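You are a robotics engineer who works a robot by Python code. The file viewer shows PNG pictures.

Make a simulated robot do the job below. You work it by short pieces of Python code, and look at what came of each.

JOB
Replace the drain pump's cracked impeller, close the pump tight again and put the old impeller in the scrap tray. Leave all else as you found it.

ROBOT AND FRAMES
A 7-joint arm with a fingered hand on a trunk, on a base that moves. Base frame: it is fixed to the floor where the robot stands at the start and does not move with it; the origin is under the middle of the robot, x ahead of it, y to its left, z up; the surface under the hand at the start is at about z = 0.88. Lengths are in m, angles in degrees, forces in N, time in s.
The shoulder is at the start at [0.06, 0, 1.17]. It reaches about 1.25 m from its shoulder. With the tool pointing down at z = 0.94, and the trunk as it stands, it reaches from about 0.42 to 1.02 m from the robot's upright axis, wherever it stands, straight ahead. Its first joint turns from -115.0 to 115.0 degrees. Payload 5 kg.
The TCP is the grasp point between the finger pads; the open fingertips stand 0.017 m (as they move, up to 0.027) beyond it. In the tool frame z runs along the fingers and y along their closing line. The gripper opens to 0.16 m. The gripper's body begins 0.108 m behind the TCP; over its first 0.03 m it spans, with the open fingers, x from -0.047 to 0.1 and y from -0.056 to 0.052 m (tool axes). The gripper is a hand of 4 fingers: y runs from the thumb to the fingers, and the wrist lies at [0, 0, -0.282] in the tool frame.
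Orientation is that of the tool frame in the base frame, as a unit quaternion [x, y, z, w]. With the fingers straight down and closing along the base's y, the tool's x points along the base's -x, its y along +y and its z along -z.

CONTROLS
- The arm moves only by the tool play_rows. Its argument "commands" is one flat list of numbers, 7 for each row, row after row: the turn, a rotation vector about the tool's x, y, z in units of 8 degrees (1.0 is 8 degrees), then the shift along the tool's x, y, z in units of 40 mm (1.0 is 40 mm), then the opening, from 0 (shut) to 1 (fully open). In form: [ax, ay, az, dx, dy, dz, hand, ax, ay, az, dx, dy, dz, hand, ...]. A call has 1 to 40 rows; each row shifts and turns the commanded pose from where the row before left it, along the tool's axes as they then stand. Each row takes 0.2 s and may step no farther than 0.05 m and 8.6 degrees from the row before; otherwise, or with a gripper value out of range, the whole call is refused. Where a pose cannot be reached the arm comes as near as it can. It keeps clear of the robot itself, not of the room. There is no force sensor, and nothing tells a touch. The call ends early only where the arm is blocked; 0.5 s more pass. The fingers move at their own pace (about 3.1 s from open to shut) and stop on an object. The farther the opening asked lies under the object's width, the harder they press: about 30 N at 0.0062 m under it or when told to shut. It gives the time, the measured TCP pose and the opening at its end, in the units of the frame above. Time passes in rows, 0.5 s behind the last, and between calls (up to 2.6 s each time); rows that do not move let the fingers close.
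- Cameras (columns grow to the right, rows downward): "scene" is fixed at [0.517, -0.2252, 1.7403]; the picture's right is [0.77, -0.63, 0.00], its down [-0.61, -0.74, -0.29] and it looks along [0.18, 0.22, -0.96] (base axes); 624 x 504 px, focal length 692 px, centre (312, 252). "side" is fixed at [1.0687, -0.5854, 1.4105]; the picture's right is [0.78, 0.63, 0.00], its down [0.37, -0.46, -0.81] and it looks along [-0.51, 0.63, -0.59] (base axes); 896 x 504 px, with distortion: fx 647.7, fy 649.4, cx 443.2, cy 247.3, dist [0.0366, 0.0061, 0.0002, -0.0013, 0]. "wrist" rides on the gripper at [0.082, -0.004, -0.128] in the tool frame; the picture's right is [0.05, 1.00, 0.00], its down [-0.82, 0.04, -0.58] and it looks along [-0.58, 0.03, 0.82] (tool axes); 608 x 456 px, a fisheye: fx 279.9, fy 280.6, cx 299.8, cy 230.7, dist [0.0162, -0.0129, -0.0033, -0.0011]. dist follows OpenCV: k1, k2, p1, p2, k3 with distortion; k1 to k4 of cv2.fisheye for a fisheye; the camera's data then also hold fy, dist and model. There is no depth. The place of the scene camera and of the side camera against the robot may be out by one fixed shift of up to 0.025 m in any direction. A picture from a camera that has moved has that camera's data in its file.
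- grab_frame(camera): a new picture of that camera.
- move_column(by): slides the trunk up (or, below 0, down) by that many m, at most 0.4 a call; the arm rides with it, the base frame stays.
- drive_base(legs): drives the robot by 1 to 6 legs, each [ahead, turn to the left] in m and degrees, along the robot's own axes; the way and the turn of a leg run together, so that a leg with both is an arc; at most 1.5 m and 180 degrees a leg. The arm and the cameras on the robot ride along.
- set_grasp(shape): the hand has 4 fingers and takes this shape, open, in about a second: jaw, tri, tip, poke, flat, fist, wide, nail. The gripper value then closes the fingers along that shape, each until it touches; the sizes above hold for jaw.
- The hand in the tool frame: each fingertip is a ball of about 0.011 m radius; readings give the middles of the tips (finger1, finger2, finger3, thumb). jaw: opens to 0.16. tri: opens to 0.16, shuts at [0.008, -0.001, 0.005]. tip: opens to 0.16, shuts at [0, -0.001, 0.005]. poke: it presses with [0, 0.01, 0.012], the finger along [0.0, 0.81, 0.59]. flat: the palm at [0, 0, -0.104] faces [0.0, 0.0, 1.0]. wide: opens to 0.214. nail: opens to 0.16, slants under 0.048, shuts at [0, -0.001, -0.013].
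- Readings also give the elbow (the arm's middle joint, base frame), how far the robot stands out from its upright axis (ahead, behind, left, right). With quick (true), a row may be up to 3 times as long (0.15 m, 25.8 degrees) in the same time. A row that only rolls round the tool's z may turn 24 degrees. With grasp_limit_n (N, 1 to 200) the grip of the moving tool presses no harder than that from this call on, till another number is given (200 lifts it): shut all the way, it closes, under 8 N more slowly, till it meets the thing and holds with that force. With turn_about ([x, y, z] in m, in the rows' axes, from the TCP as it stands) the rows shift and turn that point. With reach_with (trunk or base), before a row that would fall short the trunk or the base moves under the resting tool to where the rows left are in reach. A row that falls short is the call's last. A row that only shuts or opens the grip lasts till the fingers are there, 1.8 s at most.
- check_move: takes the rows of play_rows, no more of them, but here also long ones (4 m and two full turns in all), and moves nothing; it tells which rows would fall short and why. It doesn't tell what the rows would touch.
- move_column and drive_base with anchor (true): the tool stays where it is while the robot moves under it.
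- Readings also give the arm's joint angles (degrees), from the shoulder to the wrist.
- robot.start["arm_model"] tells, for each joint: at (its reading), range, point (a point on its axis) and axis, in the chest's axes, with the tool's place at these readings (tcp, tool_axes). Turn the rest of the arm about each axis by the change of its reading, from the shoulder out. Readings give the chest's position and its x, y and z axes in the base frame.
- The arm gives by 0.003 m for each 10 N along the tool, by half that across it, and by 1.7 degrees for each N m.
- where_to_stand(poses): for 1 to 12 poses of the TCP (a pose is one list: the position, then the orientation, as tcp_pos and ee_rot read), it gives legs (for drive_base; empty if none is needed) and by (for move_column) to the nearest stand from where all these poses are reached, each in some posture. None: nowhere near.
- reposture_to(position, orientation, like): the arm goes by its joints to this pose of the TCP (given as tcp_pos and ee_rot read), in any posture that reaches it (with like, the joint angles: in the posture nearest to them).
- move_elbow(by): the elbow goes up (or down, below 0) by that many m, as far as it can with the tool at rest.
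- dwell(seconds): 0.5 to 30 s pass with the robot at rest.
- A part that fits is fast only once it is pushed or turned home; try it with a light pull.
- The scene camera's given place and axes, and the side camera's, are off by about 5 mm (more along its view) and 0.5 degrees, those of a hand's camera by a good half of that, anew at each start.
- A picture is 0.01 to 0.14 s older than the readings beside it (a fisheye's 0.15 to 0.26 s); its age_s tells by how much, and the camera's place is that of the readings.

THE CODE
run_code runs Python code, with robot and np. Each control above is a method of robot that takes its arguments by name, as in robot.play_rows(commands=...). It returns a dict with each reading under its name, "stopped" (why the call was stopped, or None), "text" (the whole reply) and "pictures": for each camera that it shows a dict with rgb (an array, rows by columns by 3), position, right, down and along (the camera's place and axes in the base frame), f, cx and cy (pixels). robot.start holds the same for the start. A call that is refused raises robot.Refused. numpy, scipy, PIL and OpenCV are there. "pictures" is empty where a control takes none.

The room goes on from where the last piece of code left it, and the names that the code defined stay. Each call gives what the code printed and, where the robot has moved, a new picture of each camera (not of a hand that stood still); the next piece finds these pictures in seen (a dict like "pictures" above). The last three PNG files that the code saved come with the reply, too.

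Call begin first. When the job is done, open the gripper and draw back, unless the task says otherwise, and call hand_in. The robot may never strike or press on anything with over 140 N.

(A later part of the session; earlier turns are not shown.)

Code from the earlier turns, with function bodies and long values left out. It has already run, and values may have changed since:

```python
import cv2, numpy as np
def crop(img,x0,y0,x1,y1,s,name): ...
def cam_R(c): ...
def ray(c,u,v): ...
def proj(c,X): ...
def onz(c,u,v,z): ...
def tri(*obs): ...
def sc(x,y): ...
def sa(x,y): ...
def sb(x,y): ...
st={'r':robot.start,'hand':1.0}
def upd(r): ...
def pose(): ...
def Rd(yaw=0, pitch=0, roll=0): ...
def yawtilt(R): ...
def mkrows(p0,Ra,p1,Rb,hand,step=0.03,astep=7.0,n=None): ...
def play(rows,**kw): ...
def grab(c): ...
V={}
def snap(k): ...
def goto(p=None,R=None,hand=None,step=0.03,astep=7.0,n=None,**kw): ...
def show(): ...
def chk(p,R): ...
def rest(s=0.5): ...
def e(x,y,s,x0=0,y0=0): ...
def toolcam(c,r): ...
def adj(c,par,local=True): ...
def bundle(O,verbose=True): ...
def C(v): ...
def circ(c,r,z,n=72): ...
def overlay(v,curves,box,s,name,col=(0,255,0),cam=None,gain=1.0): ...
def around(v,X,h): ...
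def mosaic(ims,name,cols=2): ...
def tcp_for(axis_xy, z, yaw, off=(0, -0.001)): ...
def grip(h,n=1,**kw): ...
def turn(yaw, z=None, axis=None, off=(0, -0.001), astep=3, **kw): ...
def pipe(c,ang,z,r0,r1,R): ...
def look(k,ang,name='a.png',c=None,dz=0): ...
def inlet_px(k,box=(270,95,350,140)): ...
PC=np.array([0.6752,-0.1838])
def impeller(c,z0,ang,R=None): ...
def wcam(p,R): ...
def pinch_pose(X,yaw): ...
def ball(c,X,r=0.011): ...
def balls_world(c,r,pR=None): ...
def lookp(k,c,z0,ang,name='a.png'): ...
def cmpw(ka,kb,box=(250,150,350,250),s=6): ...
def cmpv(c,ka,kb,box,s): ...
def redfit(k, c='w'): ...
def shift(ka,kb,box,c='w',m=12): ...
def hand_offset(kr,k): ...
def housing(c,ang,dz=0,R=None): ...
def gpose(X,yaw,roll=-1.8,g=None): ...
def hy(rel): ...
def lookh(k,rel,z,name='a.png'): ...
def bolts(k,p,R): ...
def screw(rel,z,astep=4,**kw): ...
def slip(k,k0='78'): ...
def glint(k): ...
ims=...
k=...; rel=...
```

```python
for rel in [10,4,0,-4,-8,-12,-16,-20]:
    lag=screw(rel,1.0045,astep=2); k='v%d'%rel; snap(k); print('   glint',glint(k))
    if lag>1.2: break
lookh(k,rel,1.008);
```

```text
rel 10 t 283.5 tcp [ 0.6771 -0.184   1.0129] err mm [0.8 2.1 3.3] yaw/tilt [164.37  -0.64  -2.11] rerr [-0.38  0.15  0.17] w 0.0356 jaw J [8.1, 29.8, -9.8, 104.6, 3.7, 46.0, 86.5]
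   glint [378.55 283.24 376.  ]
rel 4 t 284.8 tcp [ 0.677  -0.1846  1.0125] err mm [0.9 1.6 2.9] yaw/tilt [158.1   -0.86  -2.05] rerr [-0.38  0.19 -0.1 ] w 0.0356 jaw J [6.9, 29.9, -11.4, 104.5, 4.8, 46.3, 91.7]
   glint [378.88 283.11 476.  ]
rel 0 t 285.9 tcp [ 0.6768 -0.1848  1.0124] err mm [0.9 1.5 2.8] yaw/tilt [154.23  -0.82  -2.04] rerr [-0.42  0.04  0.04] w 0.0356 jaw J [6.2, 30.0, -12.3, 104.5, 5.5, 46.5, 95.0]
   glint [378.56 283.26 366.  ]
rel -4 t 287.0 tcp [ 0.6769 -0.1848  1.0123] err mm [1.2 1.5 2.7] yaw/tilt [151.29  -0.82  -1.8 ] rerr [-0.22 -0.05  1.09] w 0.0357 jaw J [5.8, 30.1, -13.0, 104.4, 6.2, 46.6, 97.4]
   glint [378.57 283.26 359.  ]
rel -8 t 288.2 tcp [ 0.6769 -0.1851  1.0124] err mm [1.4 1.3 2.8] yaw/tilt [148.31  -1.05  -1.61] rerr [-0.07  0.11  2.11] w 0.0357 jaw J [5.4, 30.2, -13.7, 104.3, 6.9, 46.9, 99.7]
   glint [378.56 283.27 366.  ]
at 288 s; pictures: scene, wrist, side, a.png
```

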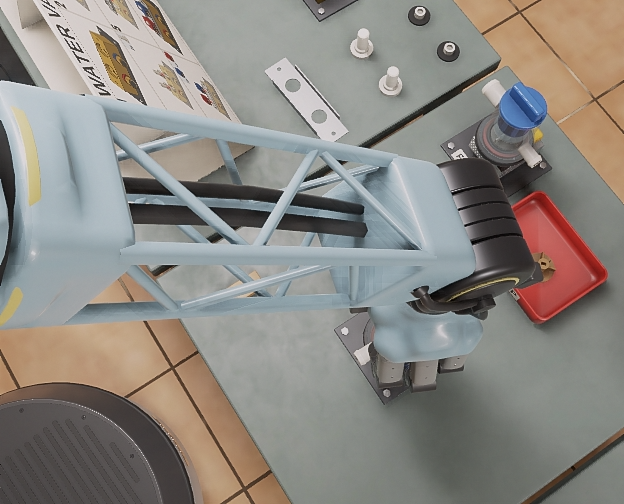

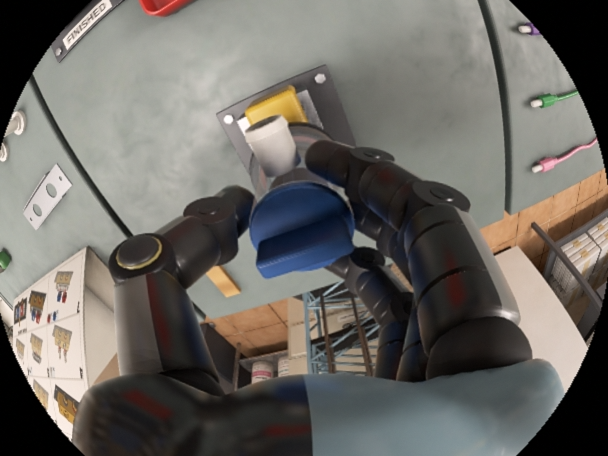

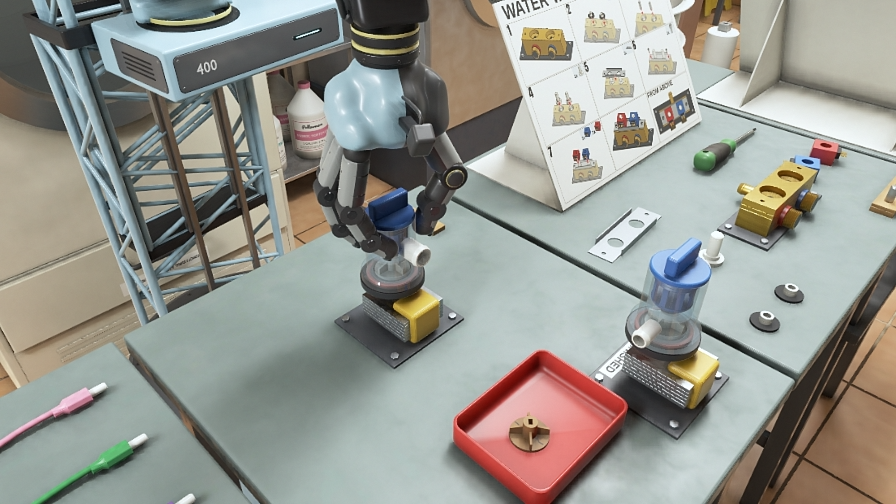

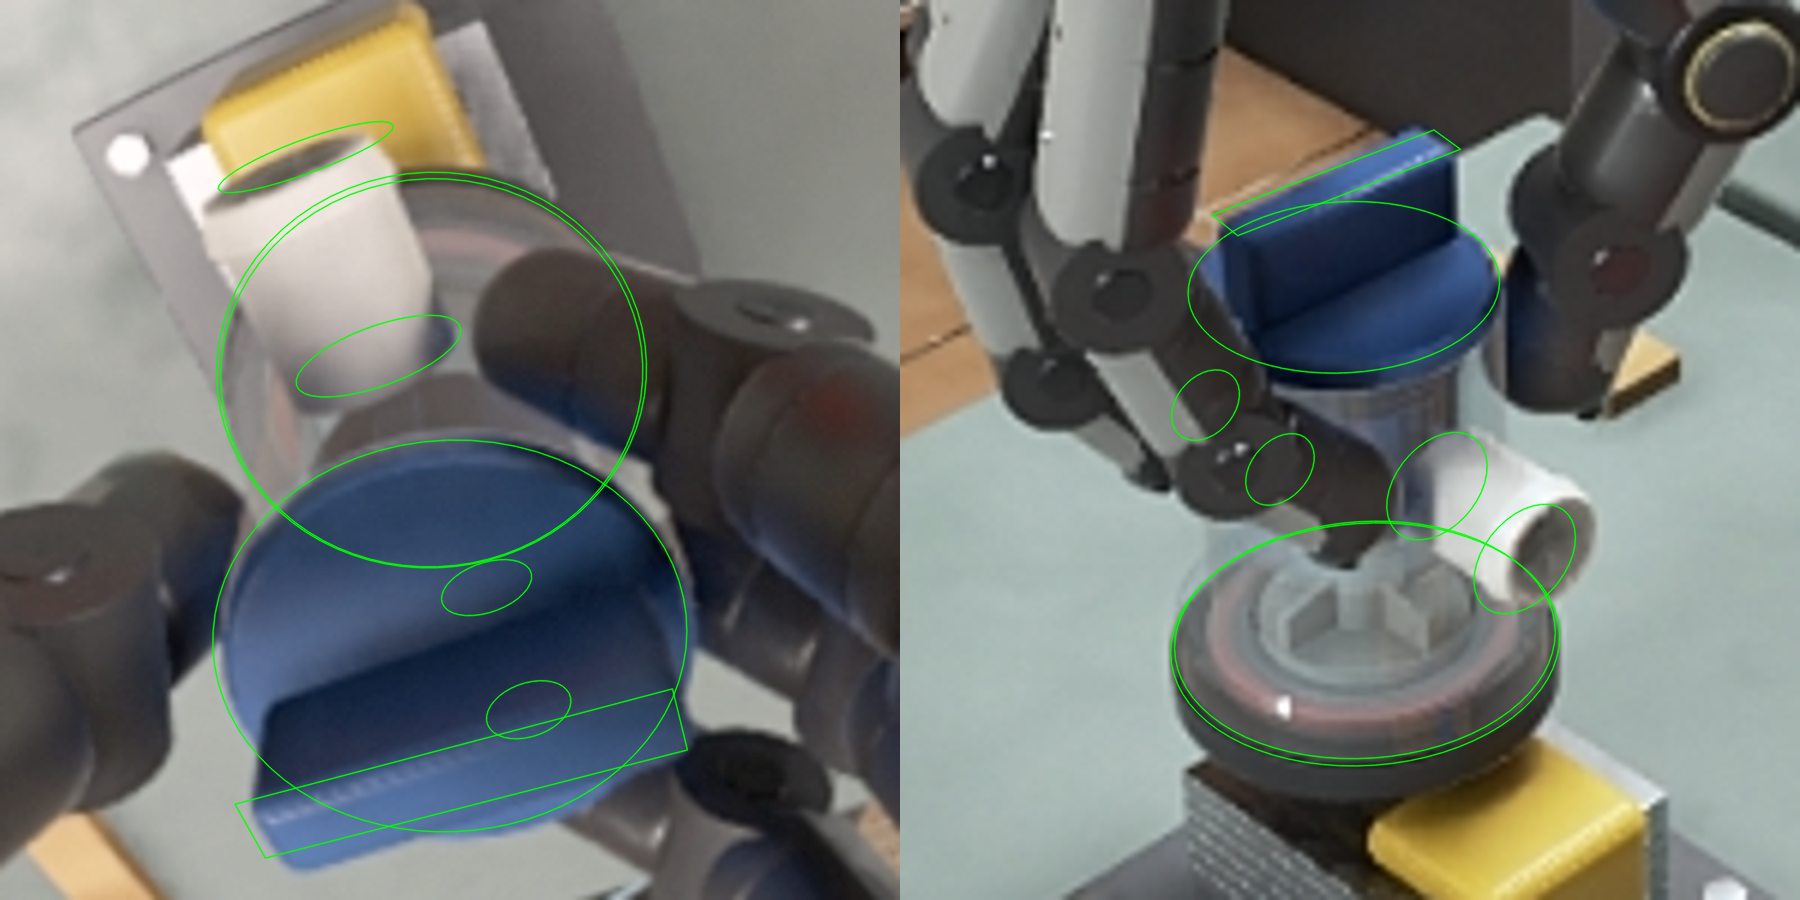

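```python
screw(-3,1.0073,astep=2)
screw(-3,1.011); snap('p1'); print('pull glint',glint('p1'))
screw(-3,1.0073)
grip(0.55,2); rest(); snap('p2'); print(glint('p2'))
p=st['cp'].copy(); p[2]=1.11; goto(p,step=0.012); show()
goto([0.675,-0.184,1.13],Rd(-95),hand=1.0,astep=8,step=0.02); goto([0.66,-0.18,1.13],Rd(0),astep=8,step=0.02)
goto([0.66,-0.18,1.08],Rd(0),step=0.02); rest(); show(); snap('f1'); print(glint('f1'))
mosaic(cmpv('w','3','f1',(225,90,375,250),3.75)+cmpv('d','0','f1',(335,180,455,308),4.7),'a.png',3)
```

```text
rel -3 t 289.7 tcp [ 0.6768 -0.1851  1.0126] err mm [1.  1.2 0.2] yaw/tilt [151.62  -0.98  -1.53] rerr [0.06 0.12 0.42] w 0.0352 jaw J [5.9, 30.1, -13.0, 104.4, 6.4, 46.6, 96.8]
rel -3 t 290.5 tcp [ 0.6768 -0.185   1.0129] err mm [ 1.   1.3 -3.2] yaw/tilt [151.63  -1.12  -1.61] rerr [-0.03  0.26  0.42] w 0.0356 jaw J [5.8, 30.1, -13.0, 104.4, 6.4, 46.8, 96.9]
pull glint [378.57 283.27 366.  ]
rel -3 t 291.4 tcp [ 0.6769 -0.185   1.0126] err mm [1.1 1.3 0.2] yaw/tilt [151.62  -1.01  -1.64] rerr [-0.05  0.15  0.42] w 0.0356 jaw J [5.8, 30.1, -13.0, 104.4, 6.4, 46.7, 96.9]
t 293.7 tcp [ 0.6765 -0.1857  1.0141] err mm [0.7 0.6 1.7] yaw/tilt [151.4   -0.98  -1.52] rerr [0.06 0.12 0.2 ] w 0.0893 jaw J [5.8, 30.0, -13.1, 104.4, 6.5, 46.8, 97.0]
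[[0.0291, 0.0541, 0.0063], [0.0002, 0.0547, 0.0069], [-0.0299, 0.0546, 0.0062], [-0.0002, -0.0577, 0.0035]]
[378.57 283.28 361.  ]
t 296.5 tcp [ 0.6764 -0.184   1.1124] err mm [0.6 2.3 2.4] yaw/tilt [151.4   -0.87  -1.55] rerr [0.03 0.01 0.2 ] w 0.0885 jaw J [4.5, 23.7, -14.7, 100.2, 4.8, 57.2, 97.9]
t 304.2 tcp [ 0.6622 -0.177   1.081 ] err mm [2.2 3.  1. ] yaw/tilt [-0.11 -0.23  0.  ] rerr [ 0.    0.23 -0.11] w 0.1597 jaw J [37.5, 25.4, 26.9, 104.6, -14.1, 53.5, -94.2]
[378.56 283.27 363.  ]
at 304 s; pictures: scene, wrist, side, a.png
```

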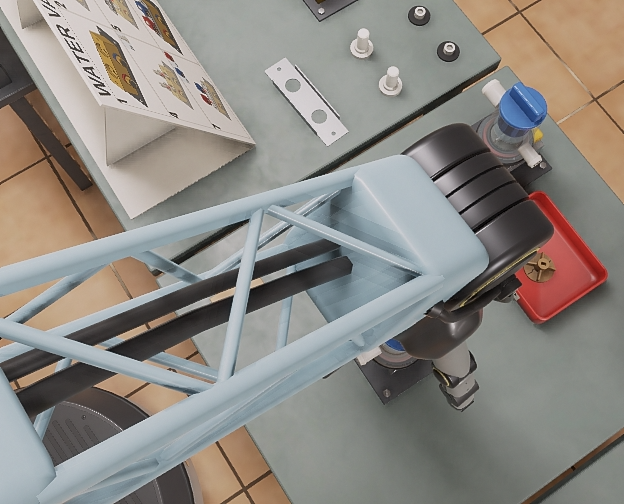

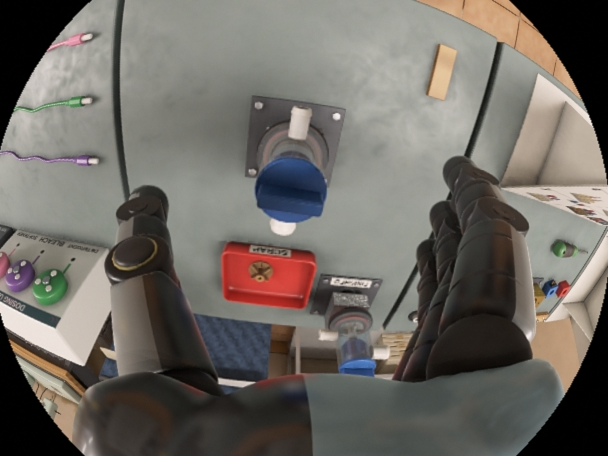

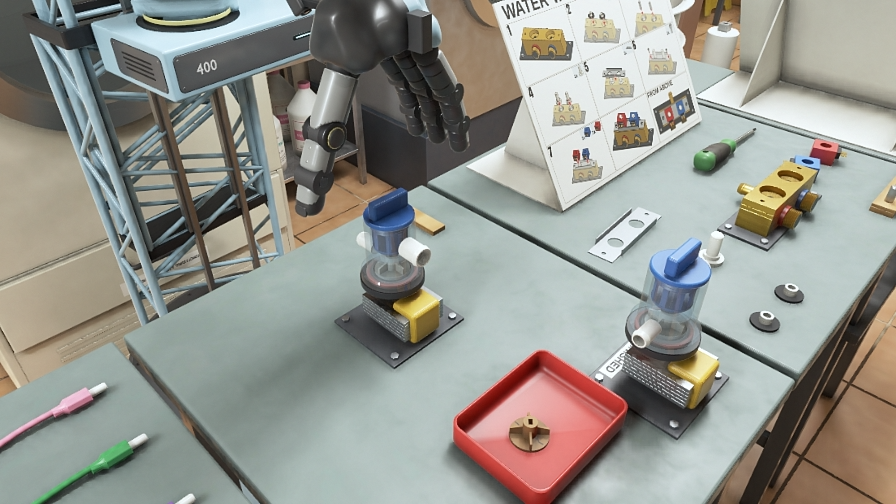

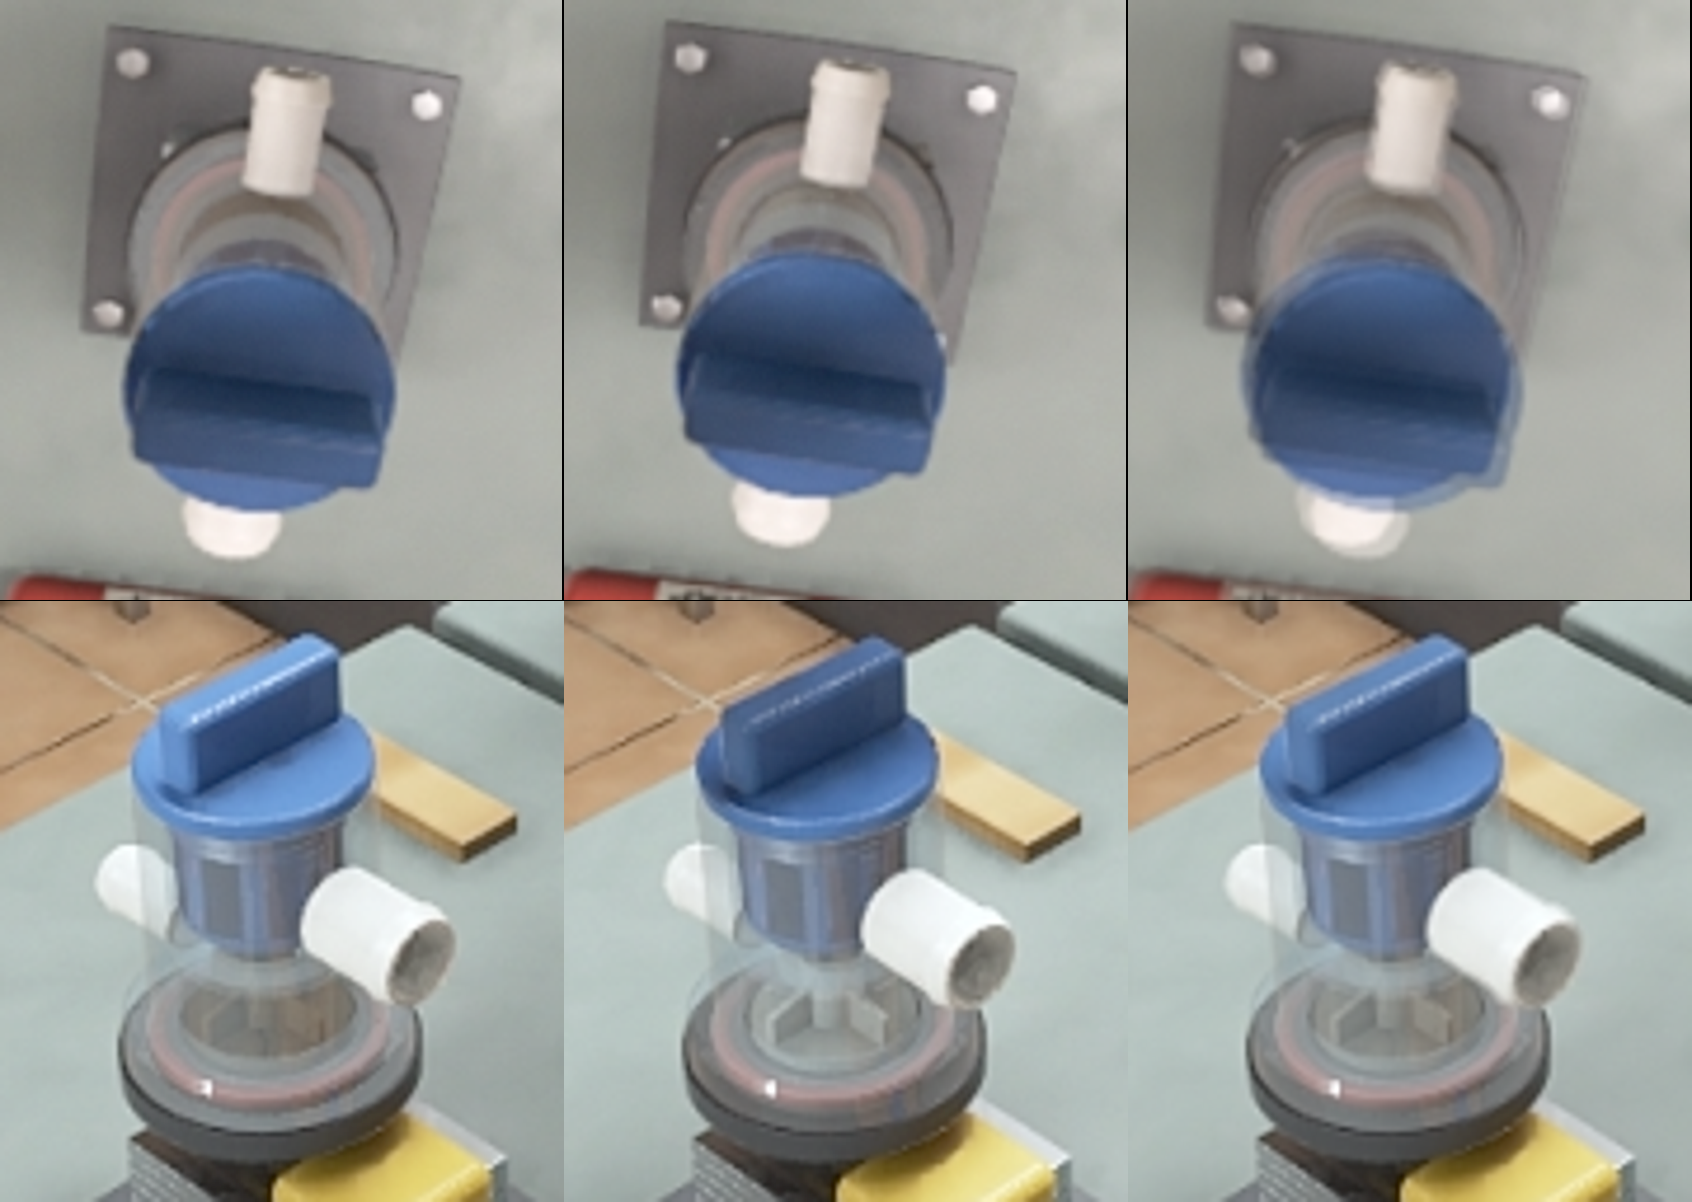

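```python
goto([0.66,-0.18,1.17],Rd(0)); goto([0.72,0.02,1.19],Rd(0)); rest(2.0); show(); snap('f2'); print(glint('f2'))
def dif(c):
    a=np.asarray(V[c+'0']['rgb']).astype(int); b=np.asarray(V[c+'f2']['rgb']).astype(int)
    return np.clip(np.abs(a-b)*3,0,255).astype(np.uint8)
mosaic([dif('s'),dif('d')],'b.png',2)
print('tray corner shift px',shift('0','f2',(520,182,556,210),'s'),shift('0','f2',(522,300,556,328),'s'))
```

```text
t 309.0 tcp [0.7217 0.0256 1.1929] err mm [1.7 5.6 2.9] yaw/tilt [-0.11 -0.23  0.  ] rerr [ 0.    0.23 -0.11] w 0.1597 jaw J [20.8, 24.0, 30.9, 91.9, -13.1, 67.9, -77.0]
[378.57 283.28 362.  ]
tray corner shift px (array([1.   , 1.375]), 0.997) (array([1.125, 1.625]), 0.997)
at 309 s; pictures: scene, wrist, side, b.png
```

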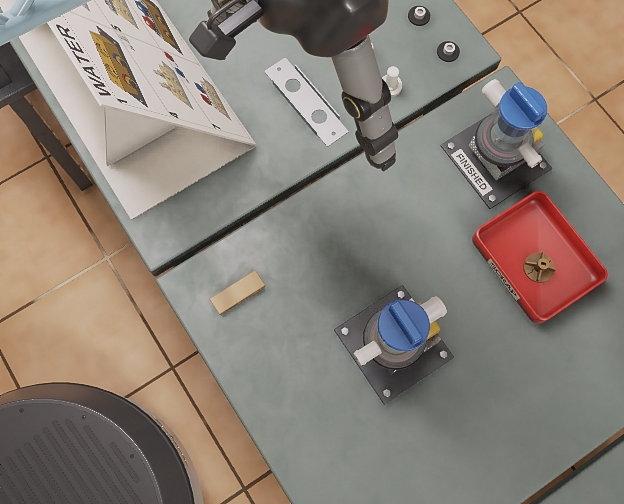

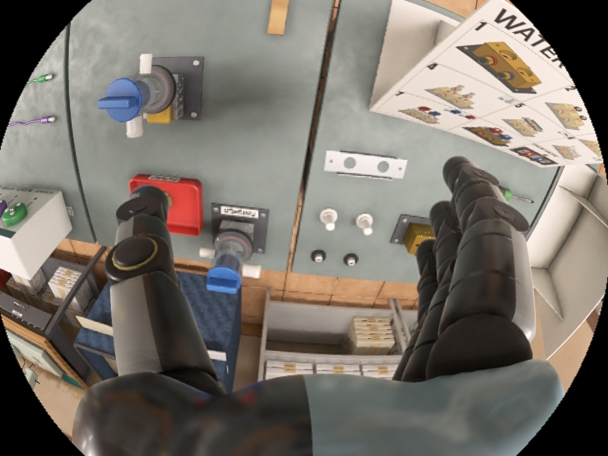

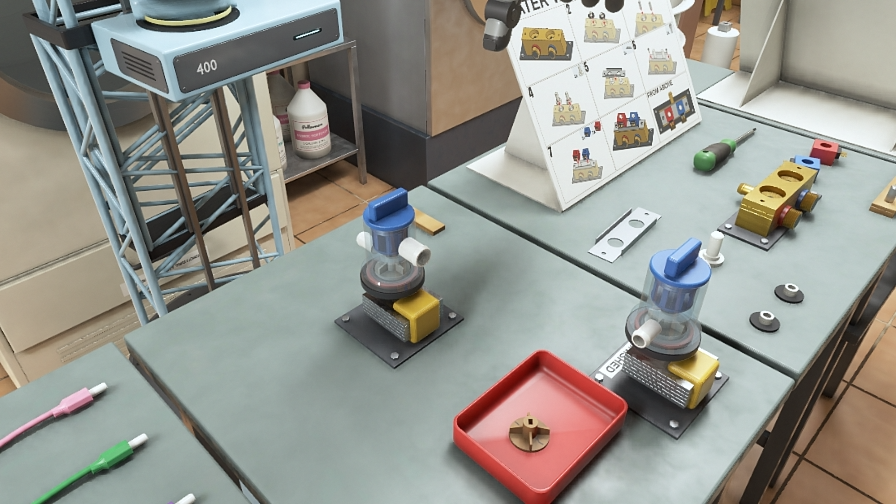

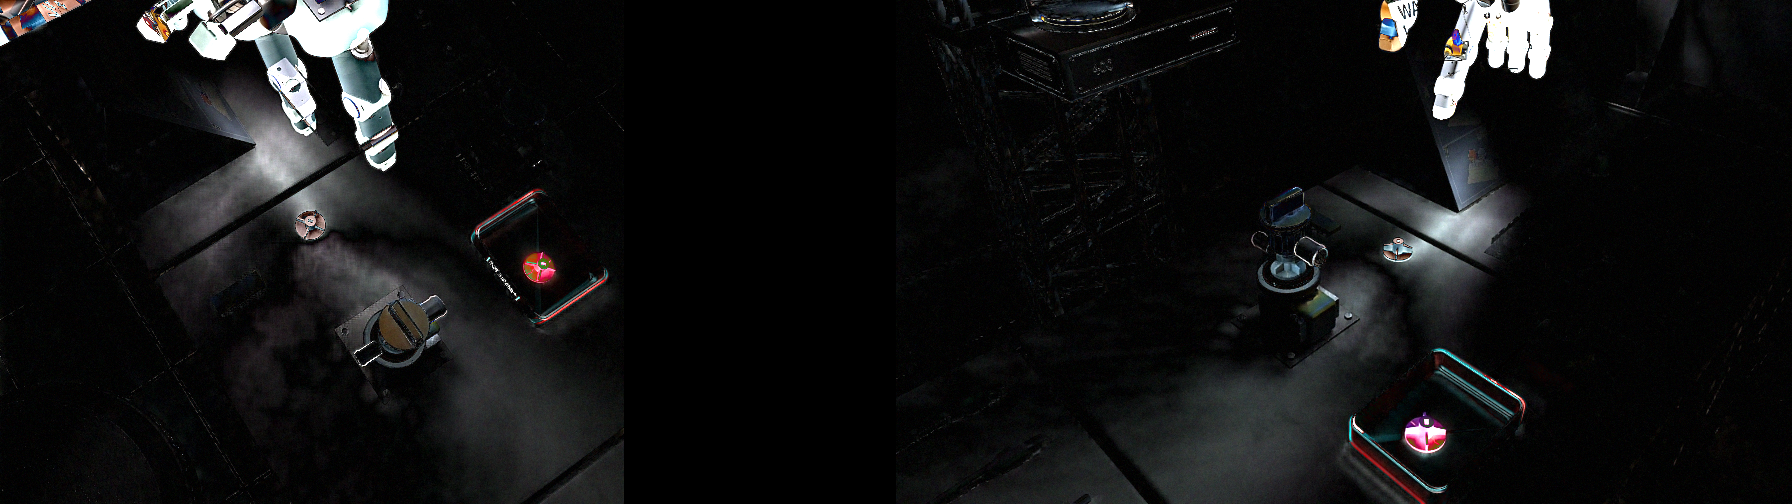

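Request:
hand_in()

```text
Handed in.
```

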